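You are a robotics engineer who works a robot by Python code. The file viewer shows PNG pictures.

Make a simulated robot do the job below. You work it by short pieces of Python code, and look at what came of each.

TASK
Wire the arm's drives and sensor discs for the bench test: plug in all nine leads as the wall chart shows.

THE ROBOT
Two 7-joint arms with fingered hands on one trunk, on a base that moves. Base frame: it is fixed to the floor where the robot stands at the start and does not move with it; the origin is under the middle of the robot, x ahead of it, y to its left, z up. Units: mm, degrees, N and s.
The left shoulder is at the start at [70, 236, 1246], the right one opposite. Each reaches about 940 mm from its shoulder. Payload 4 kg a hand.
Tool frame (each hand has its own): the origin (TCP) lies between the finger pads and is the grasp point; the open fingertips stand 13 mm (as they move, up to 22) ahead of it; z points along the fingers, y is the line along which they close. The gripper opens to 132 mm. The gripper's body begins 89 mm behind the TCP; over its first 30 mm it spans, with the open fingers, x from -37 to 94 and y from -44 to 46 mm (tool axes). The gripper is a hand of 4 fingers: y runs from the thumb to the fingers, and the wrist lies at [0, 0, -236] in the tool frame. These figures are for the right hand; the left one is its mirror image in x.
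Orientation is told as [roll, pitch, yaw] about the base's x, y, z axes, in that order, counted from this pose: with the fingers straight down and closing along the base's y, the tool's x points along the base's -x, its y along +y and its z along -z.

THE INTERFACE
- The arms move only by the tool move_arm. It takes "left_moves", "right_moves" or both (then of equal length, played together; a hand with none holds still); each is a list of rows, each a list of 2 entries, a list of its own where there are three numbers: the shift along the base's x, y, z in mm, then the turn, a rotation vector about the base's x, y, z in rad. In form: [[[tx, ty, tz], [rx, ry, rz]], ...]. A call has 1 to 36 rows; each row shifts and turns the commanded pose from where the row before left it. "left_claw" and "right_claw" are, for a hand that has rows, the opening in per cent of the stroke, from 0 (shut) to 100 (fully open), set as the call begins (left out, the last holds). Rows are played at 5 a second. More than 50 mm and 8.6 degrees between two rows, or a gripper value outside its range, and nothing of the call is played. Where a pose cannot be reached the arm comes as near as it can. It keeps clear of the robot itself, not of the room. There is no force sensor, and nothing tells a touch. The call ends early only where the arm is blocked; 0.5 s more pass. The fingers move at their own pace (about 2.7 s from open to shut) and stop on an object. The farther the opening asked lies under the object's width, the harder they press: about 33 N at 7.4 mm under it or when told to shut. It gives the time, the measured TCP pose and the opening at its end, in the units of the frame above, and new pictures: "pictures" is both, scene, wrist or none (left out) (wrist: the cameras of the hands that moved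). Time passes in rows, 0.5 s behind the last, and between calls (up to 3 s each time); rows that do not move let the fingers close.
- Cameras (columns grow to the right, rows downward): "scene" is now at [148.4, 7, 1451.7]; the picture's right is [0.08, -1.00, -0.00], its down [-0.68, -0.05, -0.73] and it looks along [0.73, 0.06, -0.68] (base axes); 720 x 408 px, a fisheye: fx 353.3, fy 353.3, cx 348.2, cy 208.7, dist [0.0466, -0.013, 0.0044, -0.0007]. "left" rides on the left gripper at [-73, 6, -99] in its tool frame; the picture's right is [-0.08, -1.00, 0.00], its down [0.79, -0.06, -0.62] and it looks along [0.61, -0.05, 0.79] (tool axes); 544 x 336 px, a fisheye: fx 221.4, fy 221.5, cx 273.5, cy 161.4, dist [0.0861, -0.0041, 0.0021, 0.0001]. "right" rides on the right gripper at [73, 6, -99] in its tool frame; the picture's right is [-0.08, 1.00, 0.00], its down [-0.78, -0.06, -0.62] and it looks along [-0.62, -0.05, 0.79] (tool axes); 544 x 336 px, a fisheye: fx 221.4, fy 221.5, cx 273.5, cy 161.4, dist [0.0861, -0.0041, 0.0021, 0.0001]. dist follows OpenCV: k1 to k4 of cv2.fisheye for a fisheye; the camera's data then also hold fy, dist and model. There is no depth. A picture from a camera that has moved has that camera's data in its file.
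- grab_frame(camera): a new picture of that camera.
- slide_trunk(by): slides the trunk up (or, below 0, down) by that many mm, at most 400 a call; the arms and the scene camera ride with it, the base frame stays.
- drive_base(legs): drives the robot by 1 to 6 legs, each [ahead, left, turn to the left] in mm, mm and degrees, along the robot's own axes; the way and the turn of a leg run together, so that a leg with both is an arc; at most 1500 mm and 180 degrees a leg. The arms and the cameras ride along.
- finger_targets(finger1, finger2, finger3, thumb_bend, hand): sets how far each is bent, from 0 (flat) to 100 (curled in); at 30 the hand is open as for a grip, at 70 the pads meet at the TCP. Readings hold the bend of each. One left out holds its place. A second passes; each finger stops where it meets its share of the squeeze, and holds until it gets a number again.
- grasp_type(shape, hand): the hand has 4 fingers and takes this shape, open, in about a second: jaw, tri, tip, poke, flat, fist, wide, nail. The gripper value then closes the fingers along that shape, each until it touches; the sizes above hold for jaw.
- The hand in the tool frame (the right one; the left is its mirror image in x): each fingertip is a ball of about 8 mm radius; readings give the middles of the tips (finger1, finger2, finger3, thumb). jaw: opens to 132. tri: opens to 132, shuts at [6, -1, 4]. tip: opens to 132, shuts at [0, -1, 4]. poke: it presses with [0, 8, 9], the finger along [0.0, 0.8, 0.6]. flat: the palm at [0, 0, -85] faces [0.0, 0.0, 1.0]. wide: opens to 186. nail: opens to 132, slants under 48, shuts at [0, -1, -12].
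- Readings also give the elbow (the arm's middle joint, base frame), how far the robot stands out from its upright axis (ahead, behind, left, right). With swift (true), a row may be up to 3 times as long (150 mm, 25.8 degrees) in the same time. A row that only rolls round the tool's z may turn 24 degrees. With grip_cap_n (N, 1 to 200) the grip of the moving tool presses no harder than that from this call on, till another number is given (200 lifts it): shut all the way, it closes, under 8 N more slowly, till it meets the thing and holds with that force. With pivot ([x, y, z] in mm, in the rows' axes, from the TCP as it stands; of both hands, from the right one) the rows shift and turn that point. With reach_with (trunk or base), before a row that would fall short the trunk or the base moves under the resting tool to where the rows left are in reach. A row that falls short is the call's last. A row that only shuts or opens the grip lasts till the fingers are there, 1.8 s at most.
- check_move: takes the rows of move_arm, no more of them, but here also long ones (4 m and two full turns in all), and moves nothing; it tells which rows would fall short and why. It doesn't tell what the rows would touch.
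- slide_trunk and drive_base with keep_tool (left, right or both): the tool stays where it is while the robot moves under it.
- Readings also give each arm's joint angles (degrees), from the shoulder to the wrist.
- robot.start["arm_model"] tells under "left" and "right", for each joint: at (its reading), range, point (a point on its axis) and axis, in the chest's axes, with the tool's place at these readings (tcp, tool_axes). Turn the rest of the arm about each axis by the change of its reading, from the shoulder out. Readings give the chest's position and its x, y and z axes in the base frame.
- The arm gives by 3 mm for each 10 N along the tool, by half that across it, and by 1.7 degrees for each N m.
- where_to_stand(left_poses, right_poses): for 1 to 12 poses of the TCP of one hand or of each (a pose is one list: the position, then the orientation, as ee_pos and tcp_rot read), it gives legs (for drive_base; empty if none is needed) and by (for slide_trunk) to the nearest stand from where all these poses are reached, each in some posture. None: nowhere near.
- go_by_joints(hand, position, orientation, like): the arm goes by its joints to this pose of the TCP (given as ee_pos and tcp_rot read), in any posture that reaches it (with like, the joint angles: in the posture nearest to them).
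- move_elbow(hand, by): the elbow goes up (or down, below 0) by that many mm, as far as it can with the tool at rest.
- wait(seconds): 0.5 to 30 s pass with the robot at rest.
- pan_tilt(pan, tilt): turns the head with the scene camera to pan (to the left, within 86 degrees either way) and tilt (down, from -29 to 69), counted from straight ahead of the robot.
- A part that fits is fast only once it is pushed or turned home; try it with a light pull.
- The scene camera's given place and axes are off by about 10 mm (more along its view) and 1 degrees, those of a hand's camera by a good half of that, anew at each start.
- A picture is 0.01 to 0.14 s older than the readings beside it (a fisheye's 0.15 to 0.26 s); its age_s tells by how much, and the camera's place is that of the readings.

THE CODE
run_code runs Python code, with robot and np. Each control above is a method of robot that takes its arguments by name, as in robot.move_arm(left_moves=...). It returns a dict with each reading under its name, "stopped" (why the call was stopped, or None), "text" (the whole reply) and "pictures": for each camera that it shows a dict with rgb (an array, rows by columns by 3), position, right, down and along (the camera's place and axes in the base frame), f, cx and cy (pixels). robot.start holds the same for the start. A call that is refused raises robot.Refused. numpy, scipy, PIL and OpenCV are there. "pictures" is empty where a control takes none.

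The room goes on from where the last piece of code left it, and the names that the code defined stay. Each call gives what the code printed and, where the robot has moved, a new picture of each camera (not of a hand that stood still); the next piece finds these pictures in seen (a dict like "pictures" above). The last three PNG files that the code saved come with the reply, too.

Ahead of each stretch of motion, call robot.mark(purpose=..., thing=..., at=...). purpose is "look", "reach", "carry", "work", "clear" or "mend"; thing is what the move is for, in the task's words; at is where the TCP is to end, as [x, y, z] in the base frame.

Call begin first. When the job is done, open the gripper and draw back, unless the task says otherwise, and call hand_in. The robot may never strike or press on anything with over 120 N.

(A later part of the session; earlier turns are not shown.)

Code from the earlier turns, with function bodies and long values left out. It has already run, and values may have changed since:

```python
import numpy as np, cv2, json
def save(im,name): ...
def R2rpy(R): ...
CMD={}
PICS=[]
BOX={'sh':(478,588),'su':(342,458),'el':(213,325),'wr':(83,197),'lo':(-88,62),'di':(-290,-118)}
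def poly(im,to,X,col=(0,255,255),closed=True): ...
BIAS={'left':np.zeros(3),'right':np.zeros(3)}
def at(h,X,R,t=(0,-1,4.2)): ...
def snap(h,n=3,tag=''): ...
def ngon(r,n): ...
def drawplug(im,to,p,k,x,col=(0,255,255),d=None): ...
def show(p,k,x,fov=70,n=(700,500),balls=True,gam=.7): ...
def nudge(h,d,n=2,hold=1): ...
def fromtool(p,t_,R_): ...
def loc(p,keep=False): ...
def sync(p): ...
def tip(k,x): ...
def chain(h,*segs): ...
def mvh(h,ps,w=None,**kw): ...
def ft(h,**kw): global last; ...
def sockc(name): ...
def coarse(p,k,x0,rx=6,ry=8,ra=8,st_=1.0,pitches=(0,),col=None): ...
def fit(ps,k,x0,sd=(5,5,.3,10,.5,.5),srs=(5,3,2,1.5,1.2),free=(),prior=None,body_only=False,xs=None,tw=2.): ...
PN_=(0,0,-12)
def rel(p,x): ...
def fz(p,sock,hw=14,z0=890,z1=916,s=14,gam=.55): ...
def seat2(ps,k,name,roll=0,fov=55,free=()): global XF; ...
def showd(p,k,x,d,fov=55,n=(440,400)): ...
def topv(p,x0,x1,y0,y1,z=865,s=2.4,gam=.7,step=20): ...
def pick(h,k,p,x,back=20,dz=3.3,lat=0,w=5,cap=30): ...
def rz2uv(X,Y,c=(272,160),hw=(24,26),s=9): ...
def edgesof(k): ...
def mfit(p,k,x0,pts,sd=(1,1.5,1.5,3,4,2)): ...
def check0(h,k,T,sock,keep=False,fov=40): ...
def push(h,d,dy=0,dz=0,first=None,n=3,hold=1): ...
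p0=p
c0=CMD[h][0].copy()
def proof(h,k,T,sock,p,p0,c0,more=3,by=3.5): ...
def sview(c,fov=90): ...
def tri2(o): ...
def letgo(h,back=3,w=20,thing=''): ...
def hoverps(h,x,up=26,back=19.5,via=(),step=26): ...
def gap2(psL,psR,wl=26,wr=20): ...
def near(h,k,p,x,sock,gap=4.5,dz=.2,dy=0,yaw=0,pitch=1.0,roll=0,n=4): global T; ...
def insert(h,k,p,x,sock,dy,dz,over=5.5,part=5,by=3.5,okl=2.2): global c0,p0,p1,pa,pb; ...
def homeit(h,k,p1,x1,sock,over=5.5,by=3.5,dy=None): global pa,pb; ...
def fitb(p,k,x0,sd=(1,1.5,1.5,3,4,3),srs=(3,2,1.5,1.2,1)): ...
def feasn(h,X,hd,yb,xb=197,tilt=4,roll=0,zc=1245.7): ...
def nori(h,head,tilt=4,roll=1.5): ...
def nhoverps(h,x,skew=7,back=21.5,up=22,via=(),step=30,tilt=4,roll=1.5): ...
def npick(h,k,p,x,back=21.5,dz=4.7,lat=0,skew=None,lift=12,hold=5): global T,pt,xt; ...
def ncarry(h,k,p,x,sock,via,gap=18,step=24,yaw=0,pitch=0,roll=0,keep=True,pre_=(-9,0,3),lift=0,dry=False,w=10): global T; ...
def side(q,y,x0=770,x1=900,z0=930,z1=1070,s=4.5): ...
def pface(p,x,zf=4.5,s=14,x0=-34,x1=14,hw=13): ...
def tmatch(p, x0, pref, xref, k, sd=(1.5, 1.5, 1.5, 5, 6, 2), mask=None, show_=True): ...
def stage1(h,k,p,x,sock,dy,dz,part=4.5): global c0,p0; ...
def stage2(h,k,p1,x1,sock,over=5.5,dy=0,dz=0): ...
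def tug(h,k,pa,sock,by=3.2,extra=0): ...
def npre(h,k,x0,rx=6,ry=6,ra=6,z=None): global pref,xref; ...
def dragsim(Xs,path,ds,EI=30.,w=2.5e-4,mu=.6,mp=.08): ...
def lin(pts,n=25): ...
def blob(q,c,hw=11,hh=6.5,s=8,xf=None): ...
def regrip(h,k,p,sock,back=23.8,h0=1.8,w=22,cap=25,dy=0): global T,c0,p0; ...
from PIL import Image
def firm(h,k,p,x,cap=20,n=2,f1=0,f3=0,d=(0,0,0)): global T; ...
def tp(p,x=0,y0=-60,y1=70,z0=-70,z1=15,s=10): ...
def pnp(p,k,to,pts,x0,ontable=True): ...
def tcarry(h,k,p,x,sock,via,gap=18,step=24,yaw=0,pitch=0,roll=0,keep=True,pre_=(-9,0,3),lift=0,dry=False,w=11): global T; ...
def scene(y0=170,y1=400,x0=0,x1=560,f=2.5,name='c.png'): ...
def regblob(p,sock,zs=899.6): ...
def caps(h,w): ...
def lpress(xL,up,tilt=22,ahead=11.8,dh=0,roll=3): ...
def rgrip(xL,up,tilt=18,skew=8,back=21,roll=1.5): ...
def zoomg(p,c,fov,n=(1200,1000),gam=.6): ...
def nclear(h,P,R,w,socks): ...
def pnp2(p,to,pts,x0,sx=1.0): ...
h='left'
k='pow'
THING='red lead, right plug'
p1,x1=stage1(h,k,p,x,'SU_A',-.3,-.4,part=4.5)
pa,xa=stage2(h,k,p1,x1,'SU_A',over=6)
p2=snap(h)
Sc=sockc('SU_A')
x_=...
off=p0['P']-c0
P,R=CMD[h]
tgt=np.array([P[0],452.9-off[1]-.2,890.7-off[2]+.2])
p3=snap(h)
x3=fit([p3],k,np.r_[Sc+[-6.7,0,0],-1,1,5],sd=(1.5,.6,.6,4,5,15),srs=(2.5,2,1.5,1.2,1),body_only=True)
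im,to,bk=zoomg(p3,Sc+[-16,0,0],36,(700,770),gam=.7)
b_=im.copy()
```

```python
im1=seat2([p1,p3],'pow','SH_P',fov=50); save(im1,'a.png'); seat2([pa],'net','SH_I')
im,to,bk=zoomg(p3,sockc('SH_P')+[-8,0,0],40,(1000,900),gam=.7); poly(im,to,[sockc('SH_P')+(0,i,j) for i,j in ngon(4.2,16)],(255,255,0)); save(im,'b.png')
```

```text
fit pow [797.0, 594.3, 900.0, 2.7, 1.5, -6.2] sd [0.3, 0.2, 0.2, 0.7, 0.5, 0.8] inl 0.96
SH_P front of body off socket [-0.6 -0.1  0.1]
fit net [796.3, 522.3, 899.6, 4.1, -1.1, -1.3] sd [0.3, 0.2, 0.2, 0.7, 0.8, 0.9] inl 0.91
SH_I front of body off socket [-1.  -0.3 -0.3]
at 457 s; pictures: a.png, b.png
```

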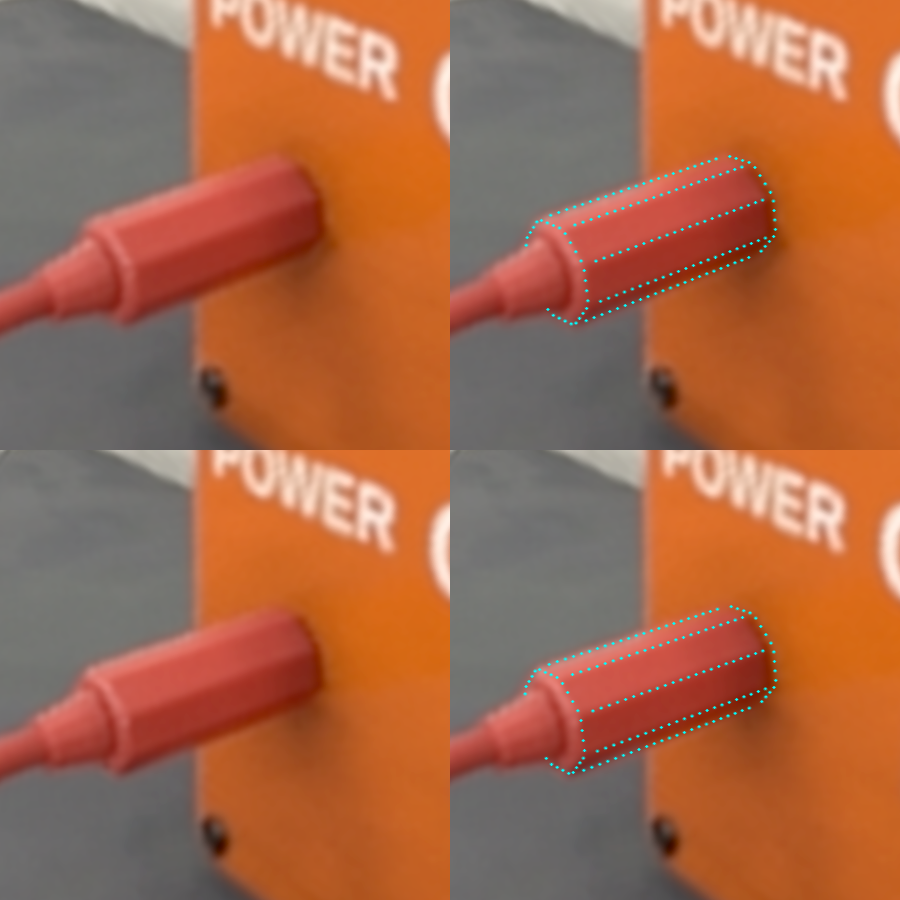

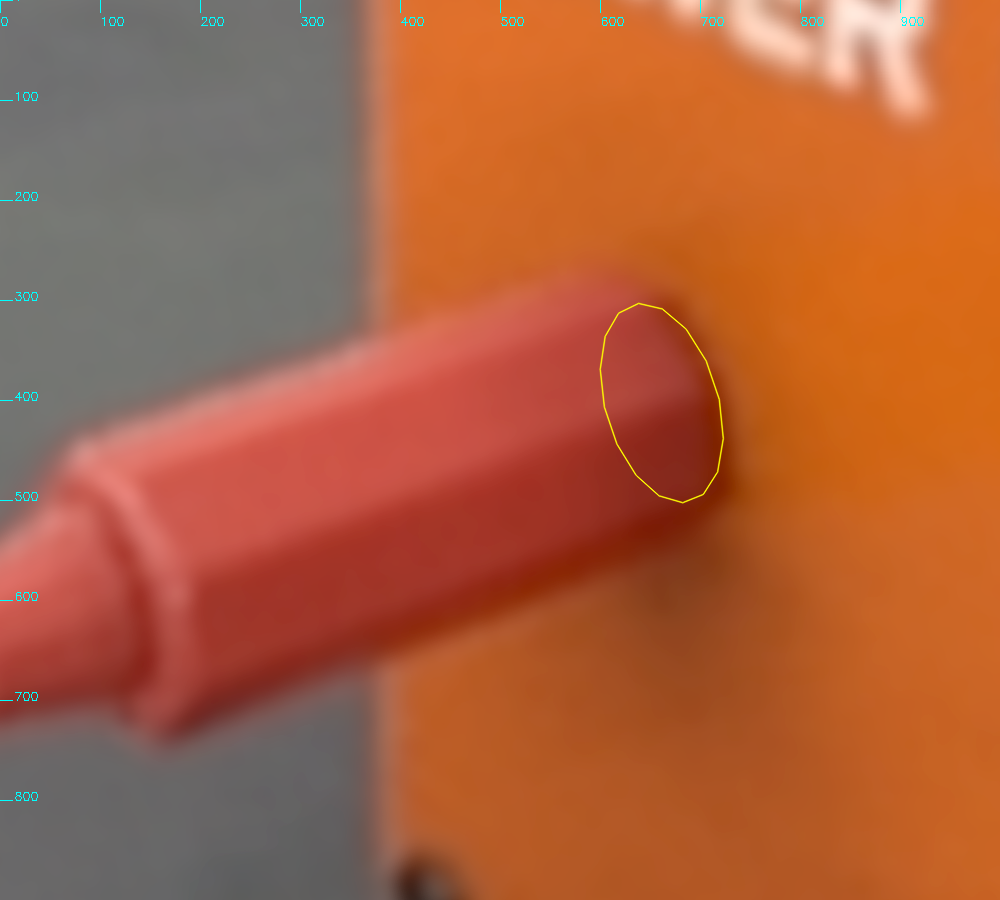

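```python
qs=[q for q in PICS if q.get('hand')=='right' and 'P' in q and abs(q['P'][1]-594)<15 and q['P'][0]>740]
ims=[]
for q in qs:
    print(q['id'],np.round(q['P'],1),R2rpy(q['R']),q['tips'][[1,3]].tolist())
    ims.append(fz(q,'SH_P',hw=9,z0=878,z1=908,s=14))
save(np.hstack(ims[:7]),'a.png')
save(np.hstack([fz(q,'SU_A',hw=9,z0=878,z1=908,s=14) for q in (p0,p1,pa,p2,p3)]),'b.png')
for q in qs[1:6]:
    x_=fit([q],k,coarse(q,k,np.r_[q['P'][0]+21,594.4,899.9,0,0,0],rx=4,ry=1.5,ra=4),sd=(3,1,.5,4,5,15),srs=(2,1.5,1.2,1),body_only=True); print(q['id'],tip(k,x_)-sockc('SH_P'))
```

```text
83 [745.2 594.4 891.1] [-0.3 -3.8  2.6] [[-0.1, 10.4, -10.9], [-0.4, -14.3, -12.5]]
84 [767.  594.4 890. ] [-0.1 -2.2  0.7] [[0.3, 8.6, -11.0], [-0.4, -14.3, -12.5]]
85 [773.8 594.7 891.3] [-0.1 -2.2  0.8] [[0.3, 8.6, -11.0], [-0.4, -14.3, -12.5]]
86 [749.  593.1 860.6] [ 2.1 -1.   2. ] [[0.5, 9.5, -10.4], [0.5, -14.2, -13.3]]
87 [742.5 590.1 896.4] [  0.  -12.2   2.1] [[0.0, 16.3, 5.2], [-0.2, -19.2, 3.2]]
88 [745.7 593.4 875.2] [ -0.1 -12.   19.1] [[0.0, 16.3, 5.2], [-0.1, -19.5, 3.6]]
89 [746.4 592.7 875.1] [ -0.5 -12.1  19.3] [[-0.5, 12.3, 4.7], [0.0, -14.8, 2.4]]
90 [745.4 593.6 886. ] [ -0.1 -12.   19.1] [[0.0, 4.9, 4.1], [0.2, -10.0, 2.5]]
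91 [743.5 593.7 891. ] [ -0.1 -12.   19.2] [[0.2, 17.9, 4.8], [0.4, -19.3, 3.9]]
92 [746.6 590.9 875.3] [  0.  -11.8  21.3] [[0.2, 17.9, 4.8], [0.4, -18.2, 2.1]]
93 [747.3 590.5 875.2] [ -0.1 -11.8  21.4] [[-0.6, 9.7, 5.8], [0.1, -14.5, 3.2]]
94 [746.6 590.7 880.9] [ -0.  -11.7  21.3] [[1.2, 6.1, 3.3], [0.5, -10.3, 2.5]]
95 [746.9 590.4 881.9] [ 1.1 -1.1 20. ] [[0.0, 18.2, -10.5], [0.1, -20.3, -11.7]]
96 [746.9 590.4 881.9] [ 1.1 -1.1 20. ] [[0.0, 18.2, -10.5], [0.1, -20.3, -11.7]]
97 [750.6 592.9 860.6] [ 1.  -1.  19.9] [[0.0, 18.2, -10.5], [0.5, -21.1, -13.0]]
98 [750.2 593.7 857.6] [ 1.5 -1.  20. ] [[0.5, 10.2, -10.3], [-0.3, -14.5, -13.0]]
99 [750.3 592.2 872. ] [ 1.1 -1.1 20. ] [[0.5, 10.2, -10.3], [-0.3, -14.5, -13.0]]
100 [750.  592.8 872. ] [ 1.  -1.1 20. ] [[0.2, 9.6, -11.6], [0.6, -13.0, -13.6]]
101 [750.  592.9 872. ] [ 1.1 -1.1 20. ] [[0.2, 9.6, -11.6], [0.6, -13.0, -13.6]]
102 [764.7 595.4 892. ] [ 1.2 -3.5 -0.3] [[0.2, 9.6, -11.6], [0.6, -13.0, -13.6]]
103 [770.3 594.7 890.4] [ 1.2 -3.7 -0.2] [[0.2, 9.6, -11.6], [0.6, -13.0, -13.6]]
104 [774.1 595.  891. ] [ 1.2 -3.6 -0.3] [[0.2, 9.6, -11.6], [0.6, -13.0, -13.6]]
105 [774.1 595.  891. ] [ 1.2 -3.6 -0.3] [[0.2, 9.6, -11.6], [0.6, -13.0, -13.6]]
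106 [777.6 595.6 890.3] [ 1.2 -3.6 -0.1] [[0.2, 9.6, -11.6], [0.6, -13.0, -13.6]]
107 [780.4 595.6 890. ] [ 1.2 -3.5  0. ] [[0.2, 9.6, -11.6], [0.6, -13.0, -13.6]]
108 [783.8 595.4 890.7] [ 1.2 -3.5 -0. ] [[0.2, 9.6, -11.6], [0.6, -13.0, -13.6]]
109 [787.  595.5 891.1] [ 1.3 -3.5  0. ] [[0.2, 9.6, -11.6], [0.6, -13.0, -13.6]]
110 [786.5 595.1 891. ] [ 1.3 -4.  -0.2] [[0.2, 9.6, -11.6], [-0.6, -11.9, -13.1]]
fit pow [785.7, 594.3, 900.0, 1.4, 3.2, 9.2] sd [0.6, 0.2, 0.4, 0.5, 1.0, 2.5] inl 0.72
84 [-3.2  0.1  0.6]
fit pow [791.7, 594.5, 899.9, 1.7, -0.7, 1.6] sd [0.8, 0.2, 0.5, 0.6, 2.5, 1.9] inl 0.67
85 [ 2.9  0.3 -0.1]
fit pow [766.2, 594.9, 899.9, 0.3, 0.6, 1.6] sd [1.8, 0.8, 0.5, 1.8, 2.4, 6.9] inl 0.67
86 [-22.6   0.5   0.1]
fit pow [766.8, 597.3, 899.9, 3.4, 0.6, -12.6] sd [2.0, 0.8, 0.5, 2.0, 2.9, 9.2] inl 0.63
87 [-22.1   3.5   0.1]
fit pow [767.2, 597.1, 899.9, 5.5, -0.3, -2.5] sd [2.1, 0.8, 0.5, 2.6, 3.0, 13.2] inl 0.43
88 [-21.7   3.6  -0. ]
at 457 s; pictures: a.png, b.png
```

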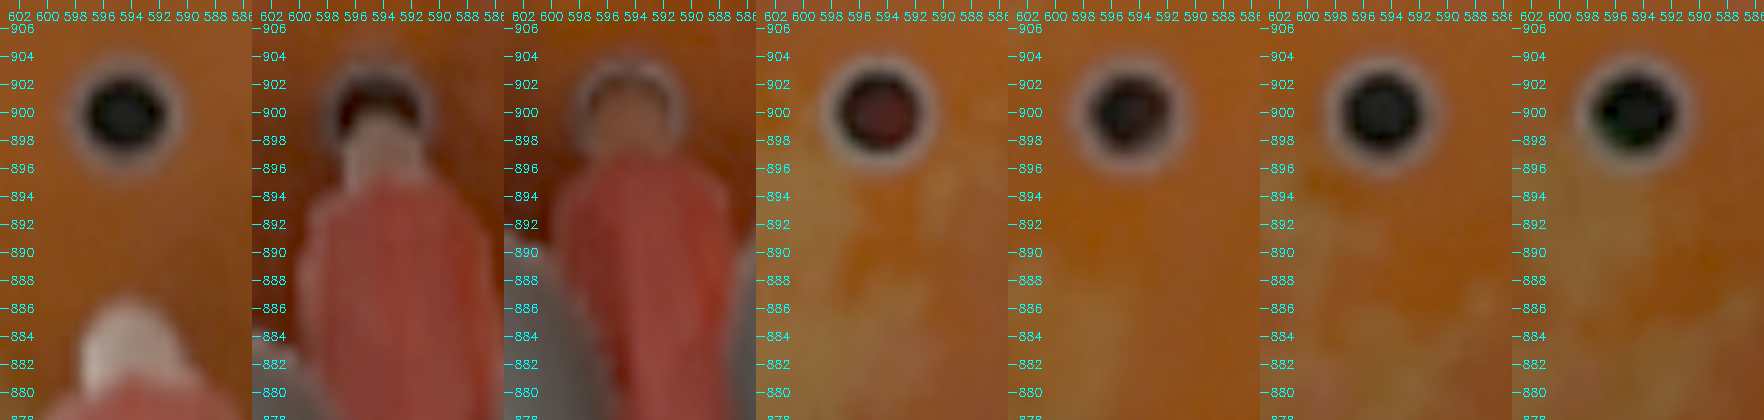

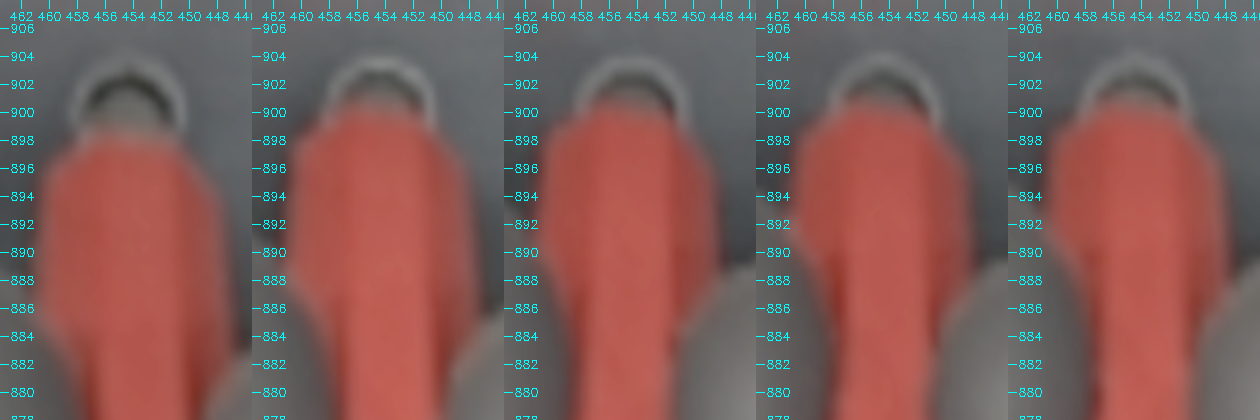

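```python
save(np.hstack([fz(PICS[i],'SH_P',hw=8,z0=868,z1=908,s=11) for i in range(102,111)]),'a.png')
for i,b0 in zip(range(102,111),(21,21,20,20,18,16,14,11,11)):
    q=PICS[i]
    x_=fit([q],k,coarse(q,k,np.r_[min(q['P'][0]+b0,797),594.4,899.9,0,0,0],rx=3,ry=1.5,ra=4),sd=(3,.5,.4,4,5,15),srs=(2,1.5,1.2,1),body_only=True); print('   ',q['id'],tip(k,x_)-sockc('SH_P'),'back',x_[0]-q['P'][0]+.7)
```

```text
fit pow [783.9, 595.0, 900.2, 0.3, 2.9, -3.3] sd [0.6, 0.2, 0.4, 0.5, 1.0, 2.2] inl 0.65
    102 [-5.   0.7  0.7] back 19.879206721453283
fit pow [787.8, 594.6, 900.1, 1.0, 3.0, -5.4] sd [0.6, 0.2, 0.4, 0.5, 1.0, 2.0] inl 0.83
    103 [-1.1  0.4  0.6] back 18.18580500410412
fit pow [791.1, 594.8, 900.0, 0.6, 1.3, -3.9] sd [0.6, 0.2, 0.4, 0.5, 1.0, 1.7] inl 0.81
    104 [2.3 0.5 0.3] back 17.750092488823906
fit pow [791.1, 594.8, 900.0, 0.7, 1.1, -3.8] sd [0.6, 0.2, 0.4, 0.5, 1.1, 1.8] inl 0.82
    105 [2.2 0.6 0.3] back 17.698948034375984
fit pow [793.5, 595.0, 899.9, -0.4, 1.7, -4.5] sd [0.7, 0.2, 0.4, 0.6, 1.5, 2.1] inl 0.72
    106 [4.7 0.5 0.3] back 16.615502125642887
fit pow [795.2, 594.7, 899.9, -1.1, 0.8, -5.7] sd [0.8, 0.3, 0.4, 0.6, 1.7, 2.0] inl 0.78
    107 [6.4 0.2 0.1] back 15.516424010105265
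fit pow [796.2, 595.1, 899.9, 0.7, 4.4, -3.7] sd [0.8, 0.3, 0.4, 0.8, 1.7, 2.2] inl 0.82
    108 [7.3 0.8 0.7] back 13.144403863369302
fit pow [797.1, 594.8, 899.9, -0.2, 5.2, -4.2] sd [0.7, 0.3, 0.4, 0.8, 1.8, 2.1] inl 0.79
    109 [8.2 0.3 0.8] back 10.76738952302544
fit pow [796.1, 594.8, 899.9, -0.2, 0.2, -4.5] sd [0.7, 0.3, 0.4, 0.8, 1.5, 2.1] inl 0.87
    110 [7.2 0.3 0. ] back 10.276293503289889
at 457 s; pictures: a.png
```

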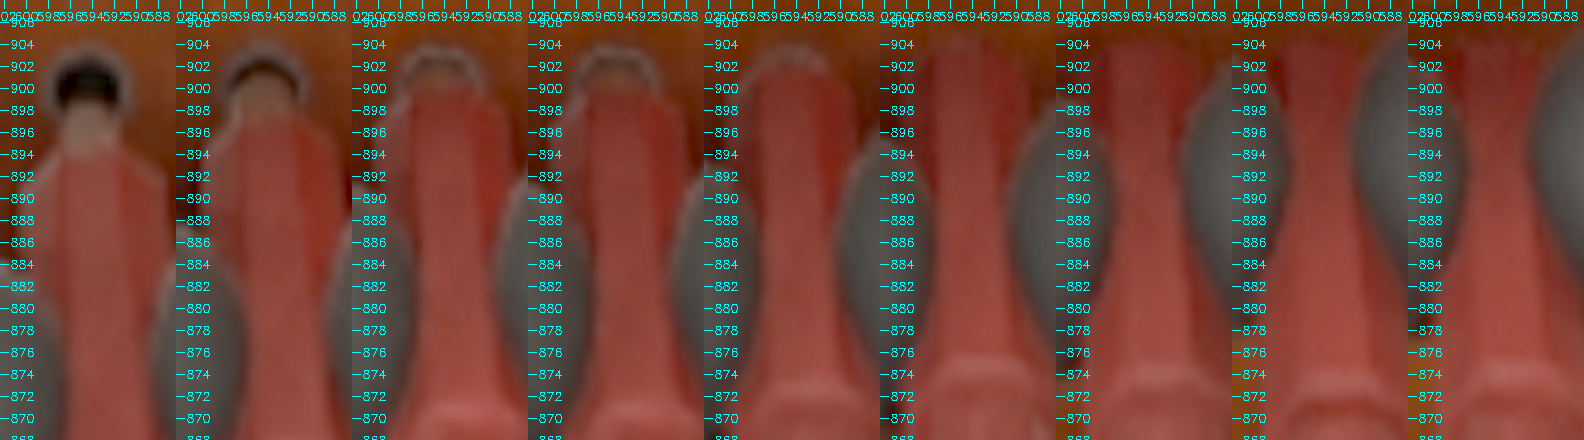

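```python
P,R=CMD[h]; P=P+[0,1.2,-.3]
r=mvh(h,[(P,R)]*2,w=0,grip_cap_n=3,quiet=True); print(r['left_grip_width'],r['left_bend'],r['left_fingertips'])
r=mvh(h,nudge(h,(-6.5,.4,-.2),3,1),quiet=True); print(r['left_grip_width'],r['left_bend'],r['left_fingertips'])
p4=snap(h); loc(p4); sync(p4); print(p4['P'],R2rpy(p4['R']))
x4=fit([p4],k,coarse(p4,k,np.r_[Sc+[-9,0.5,0],-4,2,5],rx=5,ry=2,ra=4),sd=(3,1,.8,4,5,15),srs=(2,1.5,1.2,1),body_only=True); print(tip(k,x4)-Sc); rel(p4,x4)
im,to,bk=zoomg(p4,Sc+[-16,0,0],40,(700,800),gam=.7); b_=im.copy(); drawplug(b_,to,p4,k,x4); save(np.hstack([im,b_]),'a.png')
```

```text
4.5 [10.0, 74.0, 7.0, 89.0] [[-23.3, 93.9, -6.6], [-0.1, 8.6, -9.9], [22.9, 96.1, -6.9], [-0.1, -14.6, -11.9]]
4.5 [14.0, 74.0, 12.0, 89.0] [[-23.0, 90.5, -4.4], [-0.1, 8.6, -9.9], [22.4, 91.1, -2.9], [-0.1, -14.6, -11.9]]
loc 255 n 21 [0.02, 1.84, 1.97, -0.05, -0.01, 0.09] med 0.14
[771.6 453.3 891.1] [  2.1   6.3 173.6]
fit pow [790.8, 454.8, 900.0, -2.0, 4.3, 7.2] sd [0.6, 0.1, 0.4, 0.4, 0.7, 1.2] inl 0.87
[ 1.8 -0.   0.8]
pinch in plug frame [-20.1  -1.6   4.5] plug ypr with hand upright [ 4.5 -1.9  9.8]
at 459 s; pictures: scene, left, a.png
```

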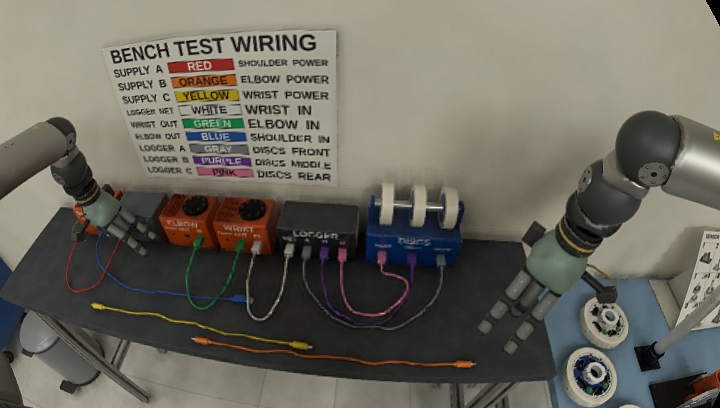

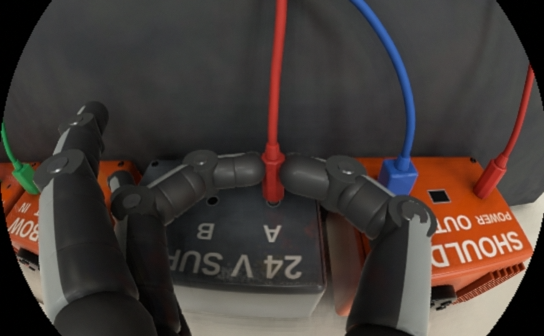

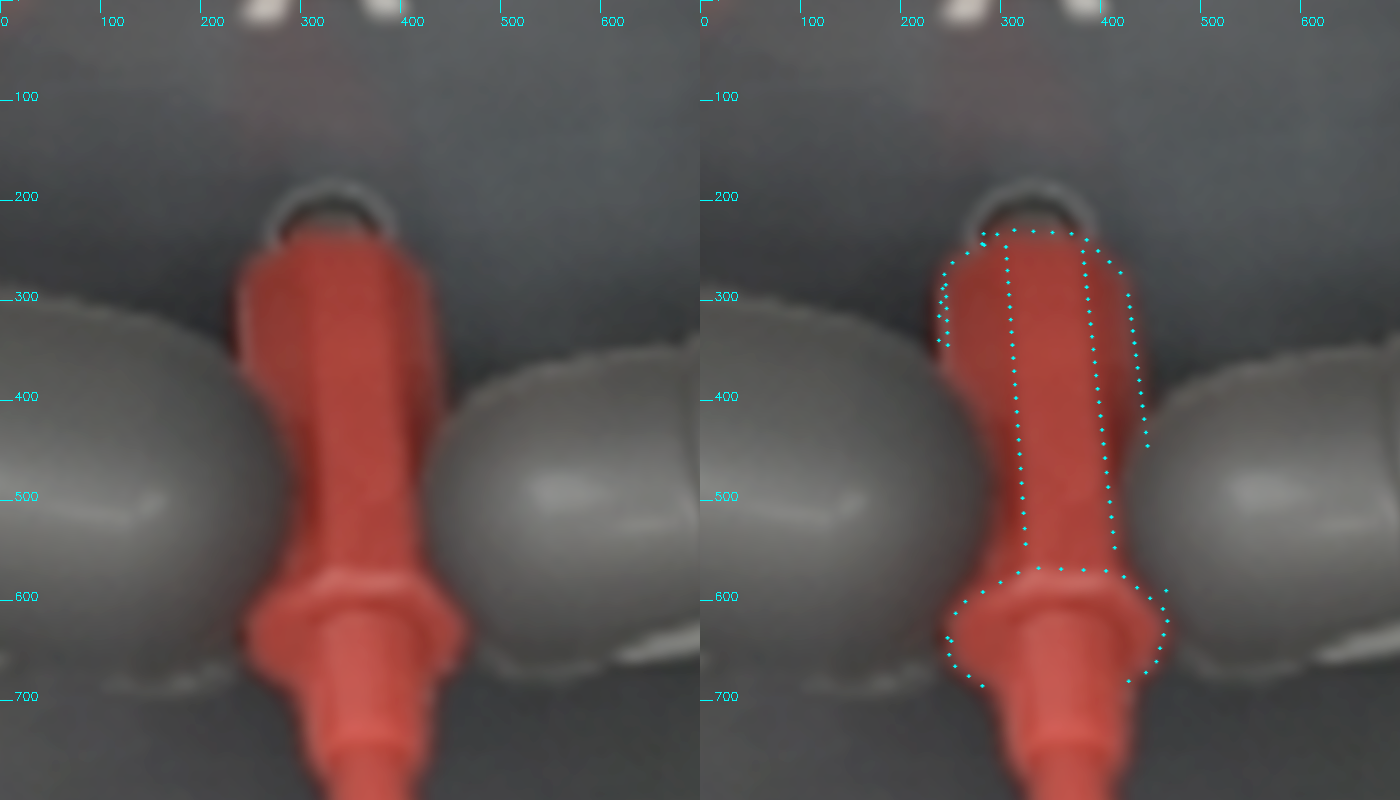

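```python
P,R=CMD[h]; off=np.array([-.6,.3,-1.0])
r=mvh(h,[(P+[2,0,0],R)]*2,w=17,quiet=True); print(r['left_grip_width'],r['left_bend'],r['left_fingertips'])
Rg=nori(h,-4.5,6.2,2); G=np.array([790.8-27.5,455.6,899.2]); BIAS[h]=off
ps=chain(h,([at(h,G,Rg,PN_)],3.5)); mvh(h,ps,quiet=True)
p5=snap(h); loc(p5); sync(p5); print(p5['P']+p5['R']@np.array(PN_,float),R2rpy(p5['R']))
x5=fit([p5],k,x4,sd=(3,1,.8,4,5,15),srs=(2,1.5,1.2,1),body_only=True); print(tip(k,x5)-Sc); rel(p5,x5)
im,to,bk=zoomg(p5,Sc+[-18,0,0],44,(700,800),gam=.7); b_=im.copy(); drawplug(b_,to,p5,k,x5); save(np.hstack([im,b_]),'a.png')
```

```text
7.8 [14.0, 73.0, 11.0, 56.0] [[-23.0, 90.5, -4.4], [0.1, 11.5, -9.9], [23.1, 91.7, -3.8], [-0.4, -15.8, -11.7]]
loc 256 n 14 [-1.54, 0.36, 1.08, -0.01, 0.01, 0.08] med 0.15
[763.3 455.2 898.8] [  2.1   6.3 175.7]
fit pow [789.3, 454.9, 900.5, -1.7, 4.3, 4.8] sd [0.6, 0.1, 0.4, 0.3, 0.7, 1.2] inl 0.88
[0.3 0.1 1.3]
pinch in plug frame [-26.1  -0.4   0.2] plug ypr with hand upright [ 2.6 -1.9  7.2]
at 461 s; pictures: scene, left, a.png
```

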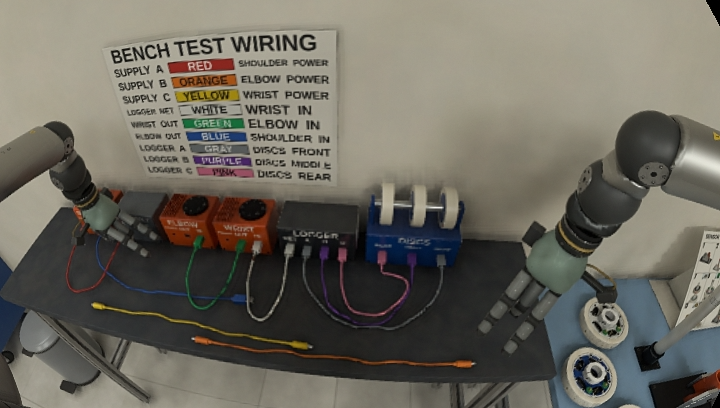

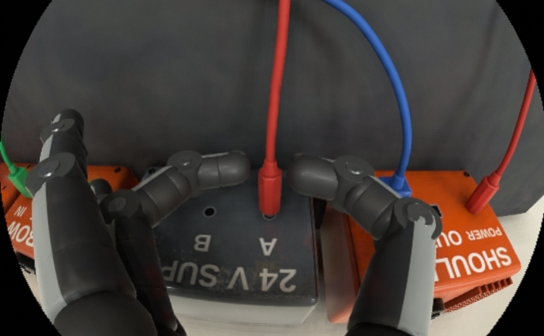

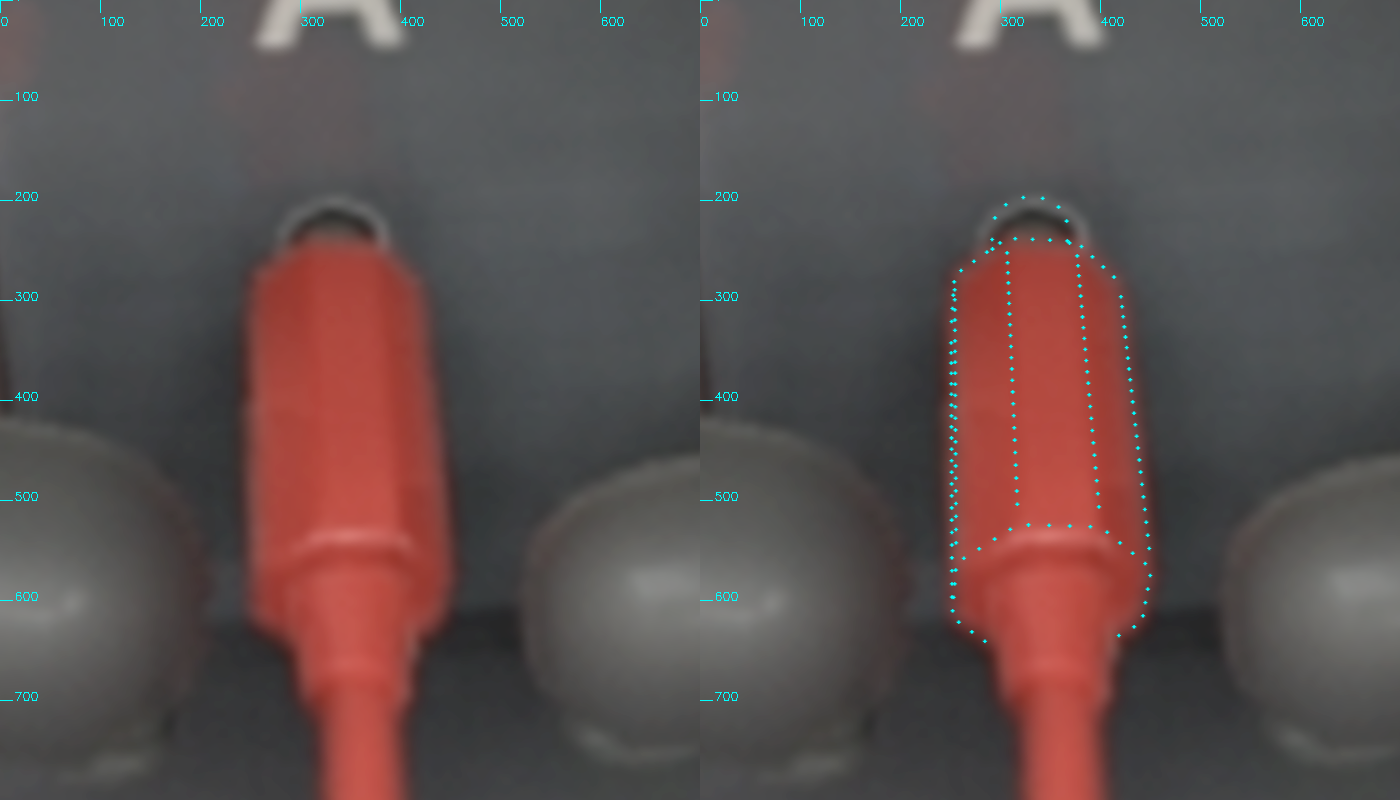

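```python
r=mvh(h,[CMD[h]],w=0,grip_cap_n=30,quiet=True); print(r['left_grip_width'],r['left_bend'],r['left_fingertips']); ft(h,finger1=0,finger3=0)
p0=snap(h); loc(p0); sync(p0); c0=CMD[h][0].copy(); T=rel(p0,np.r_[790.7,454.8,899.7,-1.7,4,5]); print(p0['P'])
robot.mark(purpose='work',thing=THING+' into SU_A',at=list(c0+[8,0,2]))
P,R=CMD[h]; d=np.array([0,-.9,2.6]); mvh(h,[(P+d*.6,R),(P+d+[1,0,0],R),(P+d+[3.5,0,0],R),(P+d+[6,0,0],R),(P+d+[6,0,0],R)],quiet=True)
p1=snap(h); loc(p1); sync(p1); print(p1['P']-p0['P'],CMD[h][0]-c0,R2rpy(p1['R']),p1['tips'][[1,3]])
x1=fit([p1],k,coarse(p1,k,np.r_[793,454.6,899.9,0,1,5],rx=3,ry=1,ra=4),sd=(3,1,.4,4,5,15),srs=(2,1.5,1.2,1),body_only=True); print(tip(k,x1)-Sc); rel(p1,x1)
save(np.hstack([show(q,k,xx,44,(600,700),False) for q,xx in((p0,fromtool(p0,*T)),(p1,x1))]),'a.png'); save(np.hstack([fz(q,'SU_A',hw=9,z0=878,z1=908,s=16) for q in (p0,p1)]),'b.png')
```

```text
3.3 [10.0, 76.0, 10.0, 92.0] [[-22.6, 93.9, -5.1], [0.4, 5.8, -12.8], [22.3, 94.3, -5.6], [-0.2, -11.0, -14.1]]
[[-23.2, 102.8, -13.5], [0.2, 6.7, -12.5], [22.9, 97.1, -7.1], [-0.2, -11.0, -14.1]] [0.0, 76.0, 7.0, 92.0]
loc 257 n 27 [0.78, 0.26, 1.77, 0.0, -0.01, -0.02] med 0.15
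pinch in plug frame [-29.    0.6   0.3] plug ypr with hand upright [ 2.5 -2.1  7.4]
[763.  455.7 886. ]
loc 258 n 29 [0.82, 1.32, 1.56, -0.07, -0.08, 0.11] med 0.15
[0.4 0.5 0.2] [ 6.  -0.9  2.6] [  2.1   5.9 176. ] [[  0.2   6.7 -12.5]
 [ -0.2 -11.  -14.1]]
fit pow [790.9, 455.3, 900.0, -4.8, -0.7, 5.9] sd [0.6, 0.1, 0.3, 0.5, 1.6, 2.0] inl 0.92
[1.9 0.1 0. ]
pinch in plug frame [-28.7  -1.   -2.2] plug ypr with hand upright [-0.6 -6.6  8. ]
at 464 s; pictures: scene, left, a.png, b.png
```

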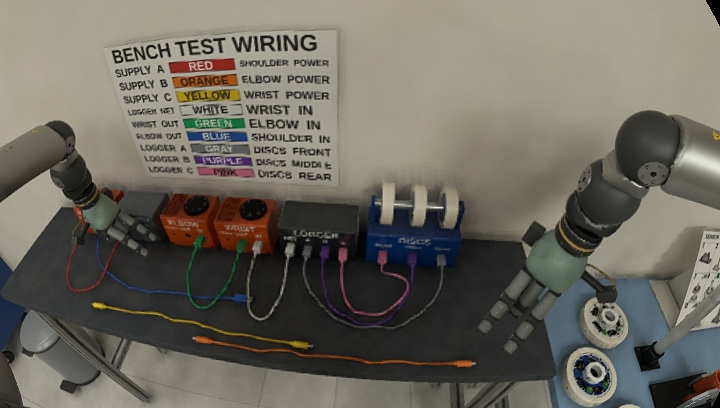

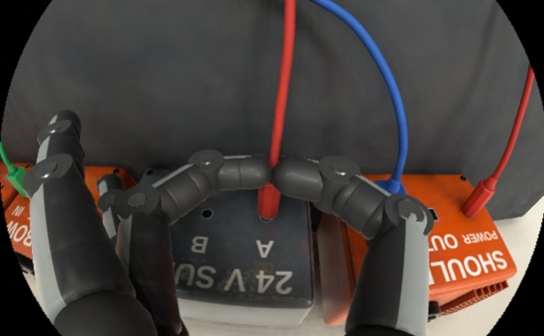

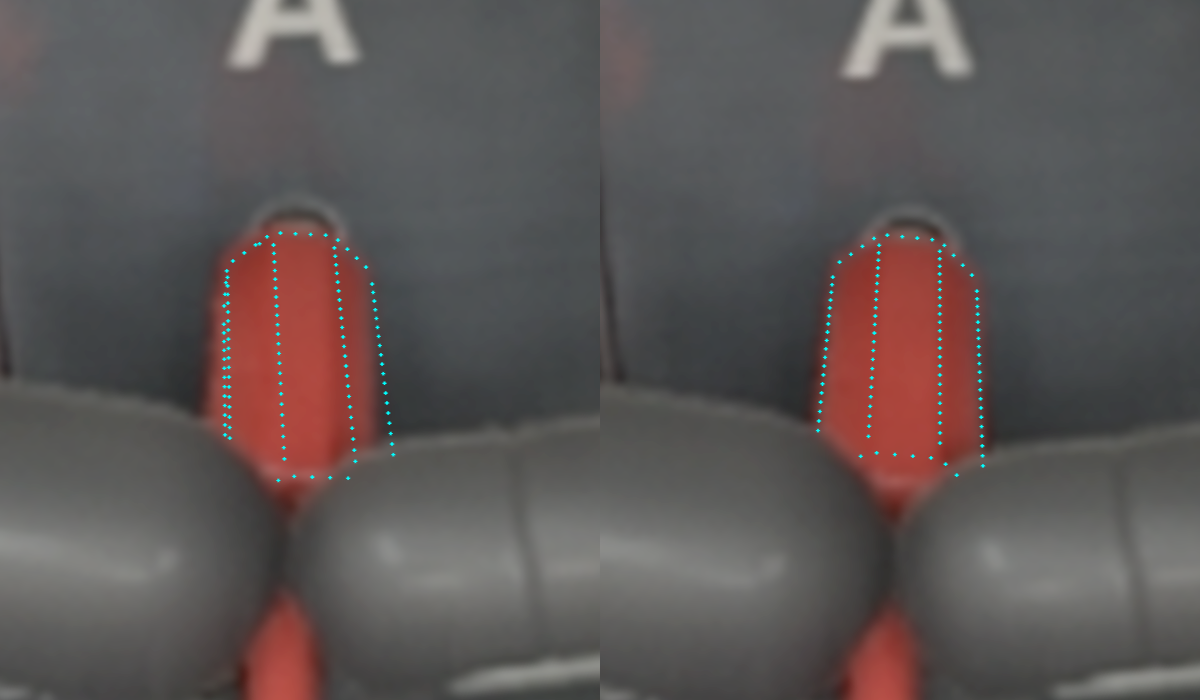

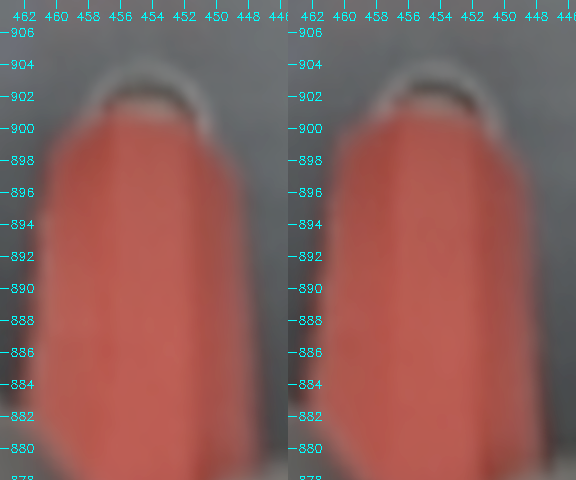

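```python
P,R=CMD[h]; mvh(h,[(P+[-4.5,-1.5,0],R),(P+[-4.5,-3.0,0],R),(P+[-4.5,-3.0,0],R)],quiet=True)
def powfit(q,x0,sock):
    x_=fit([q],'pow',coarse(q,'pow',x0,rx=1,ry=1,ra=4),sd=(2,.5,.3,5,4,15),srs=(2,1.5,1.2,1),body_only=True); print('   tip',tip('pow',x_)-sockc(sock),'pinch',q['P']+q['R']@(q['tips'][1]+q['tips'][3])/2); return x_
p1=snap(h); loc(p1); sync(p1); print(p1['P']-p0['P'],CMD[h][0]-c0,R2rpy(p1['R']),p1['tips'][[1,3]].tolist())
x1=powfit(p1,np.r_[790.9,454.6,899.9,-1,2,5],'SU_A')
im,to,bk=zoomg(p1,Sc+[-16,0,0],36,(700,800),gam=.7); b_=im.copy(); drawplug(b_,to,p1,k,x1); save(np.hstack([im,b_]),'a.png')
```

```text
loc 259 n 29 [1.55, 0.58, 1.68, -0.02, -0.1, 0.04] med 0.1
[ 0.3 -1.8  0.7] [ 1.5 -3.9  2.6] [  2.1   6.1 176. ] [[0.2, 6.7, -12.5], [-0.2, -11.0, -14.1]]
fit pow [791.5, 454.8, 900.1, -1.9, 4.7, 6.2] sd [0.5, 0.1, 0.3, 0.6, 0.9, 1.8] inl 0.83
   tip [2.5 0.  1. ] pinch [762.1 456.7 899.9]
at 465 s; pictures: scene, a.png
```

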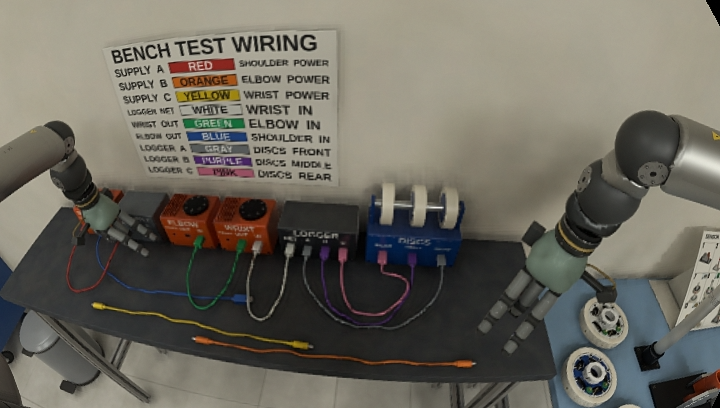

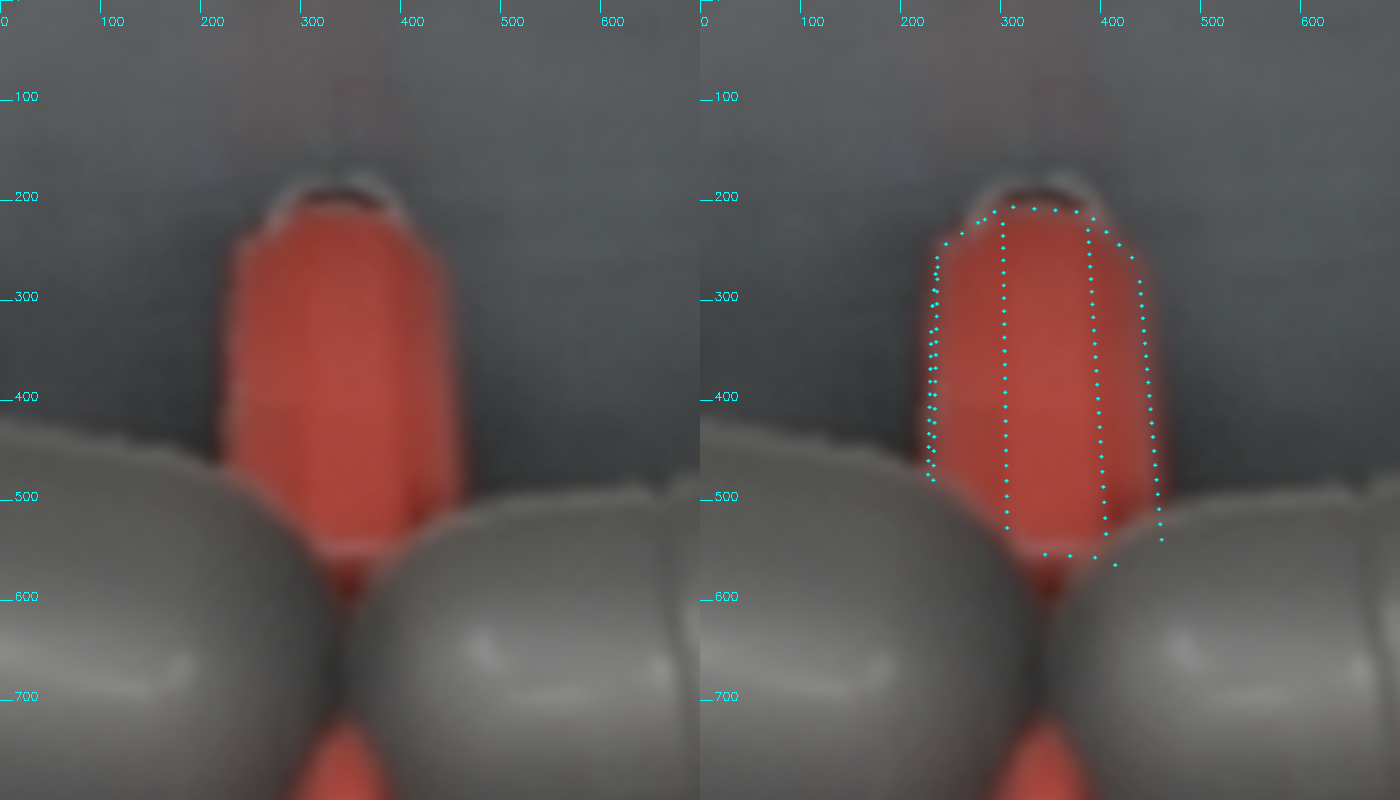

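```python
robot.mark(purpose='mend',thing=THING,at=list(CMD[h][0]+[-9,0,0]))
mvh(h,nudge(h,(-9,1.2,-1.0),4,1),quiet=True)
p1=snap(h); loc(p1); sync(p1); print(p1['P']-p0['P'],CMD[h][0]-c0,R2rpy(p1['R']),p1['tips'][[1,3]].tolist())
x1=fit([p1],'pow',coarse(p1,'pow',np.r_[p1['P'][0]+27.7,p1['P'][1]+1,899.9,-2,2,5],rx=4,ry=2,ra=4),sd=(2,1,1,5,4,15),srs=(2,1.5,1.2,1)); print(tip(k,x1)-Sc); rel(p1,x1)
im,to,bk=zoomg(p1,Sc+[-18,0,0],40,(700,800),gam=.7); b_=im.copy(); drawplug(b_,to,p1,k,x1); save(np.hstack([im,b_]),'a.png')
```

```text
loc 260 n 30 [0.25, 1.48, 0.54, -0.06, -0.09, 0.11] med 0.12
[-5.5 -3.9  2.3] [-7.5 -2.7  1.6] [  2.2   6.3 175.7] [[0.2, 6.7, -12.5], [0.1, -10.2, -14.5]]
fit pow [786.8, 450.5, 900.7, -5.4, 2.0, 3.3] sd [1.0, 0.2, 0.6, 0.7, 0.7, 3.3] inl 0.74
[-2.2 -4.8  1.1]
pinch in plug frame [-30.6  -1.    0.6] plug ypr with hand upright [-0.9 -4.4  5.3]
at 467 s; pictures: scene, left, a.png
```

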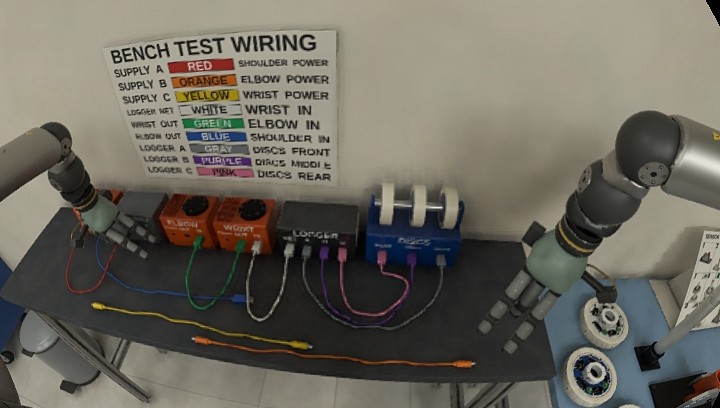

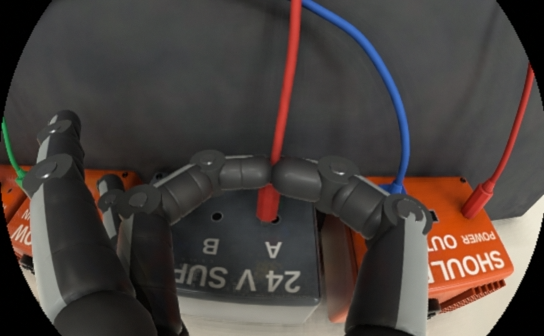

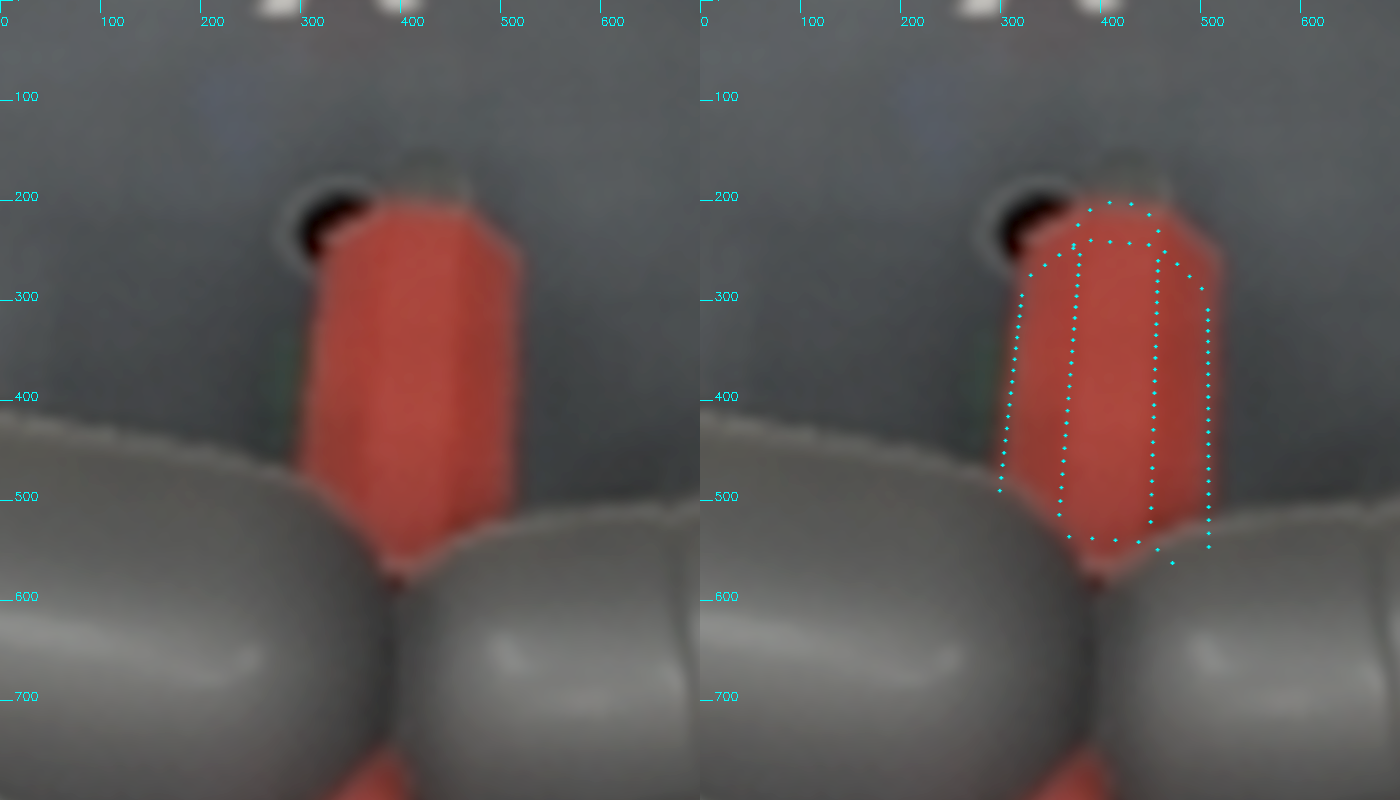

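```python
best=[]
for pt_ in (4,8,12):
    x_=fit([p1],'pow',np.r_[785.5,450.4,899+pt_*.55,-6,pt_,3],sd=(1.5,1,2,5,4,15),srs=(2,1.5,1.2,1)); rel(p1,x_); best.append(x_)
im,to,bk=zoomg(p1,Sc+[-16,-3,2],32,(700,900),gam=.7); ims=[im]
for x_ in best[1:]:
    b_=im.copy(); drawplug(b_,to,p1,k,x_); ims.append(b_)
save(np.hstack(ims),'a.png'); print(p1['P']+p1['R']@(p1['tips'][1]+p1['tips'][3])/2)
```

```text
fit pow [784.0, 450.7, 902.0, -5.6, 4.4, 3.2] sd [0.9, 0.2, 0.6, 0.7, 0.7, 3.2] inl 0.80
pinch in plug frame [-27.9  -1.    0.3] plug ypr with hand upright [-1.2 -2.   5.2]
fit pow [785.0, 450.2, 904.8, -6.8, 10.8, 2.1] sd [0.8, 0.1, 0.5, 0.5, 1.0, 2.6] inl 0.89
pinch in plug frame [-29.2  -1.3   0.9] plug ypr with hand upright [-2.6  4.4  4. ]
fit pow [784.8, 450.2, 905.0, -6.8, 11.9, 2.6] sd [0.8, 0.1, 0.5, 0.5, 1.0, 2.6] inl 0.88
pinch in plug frame [-29.   -1.3   1.2] plug ypr with hand upright [-2.7  5.4  4.5]
[756.4 454.1 901.6]
at 467 s; pictures: none, as the robot has not moved
```

```python
x=best[1]; b_=im.copy(); drawplug(b_,to,p1,k,x); save(np.hstack([im,b_]),'a.png')
sc=robot.grab_frame(camera='scene')['pictures']['scene']; Image.fromarray(sc['rgb'][180:300,40:200]).resize((1280,960),Image.LANCZOS).save('b.png')
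```

```text
at 467 s; pictures: a.png, b.png
```

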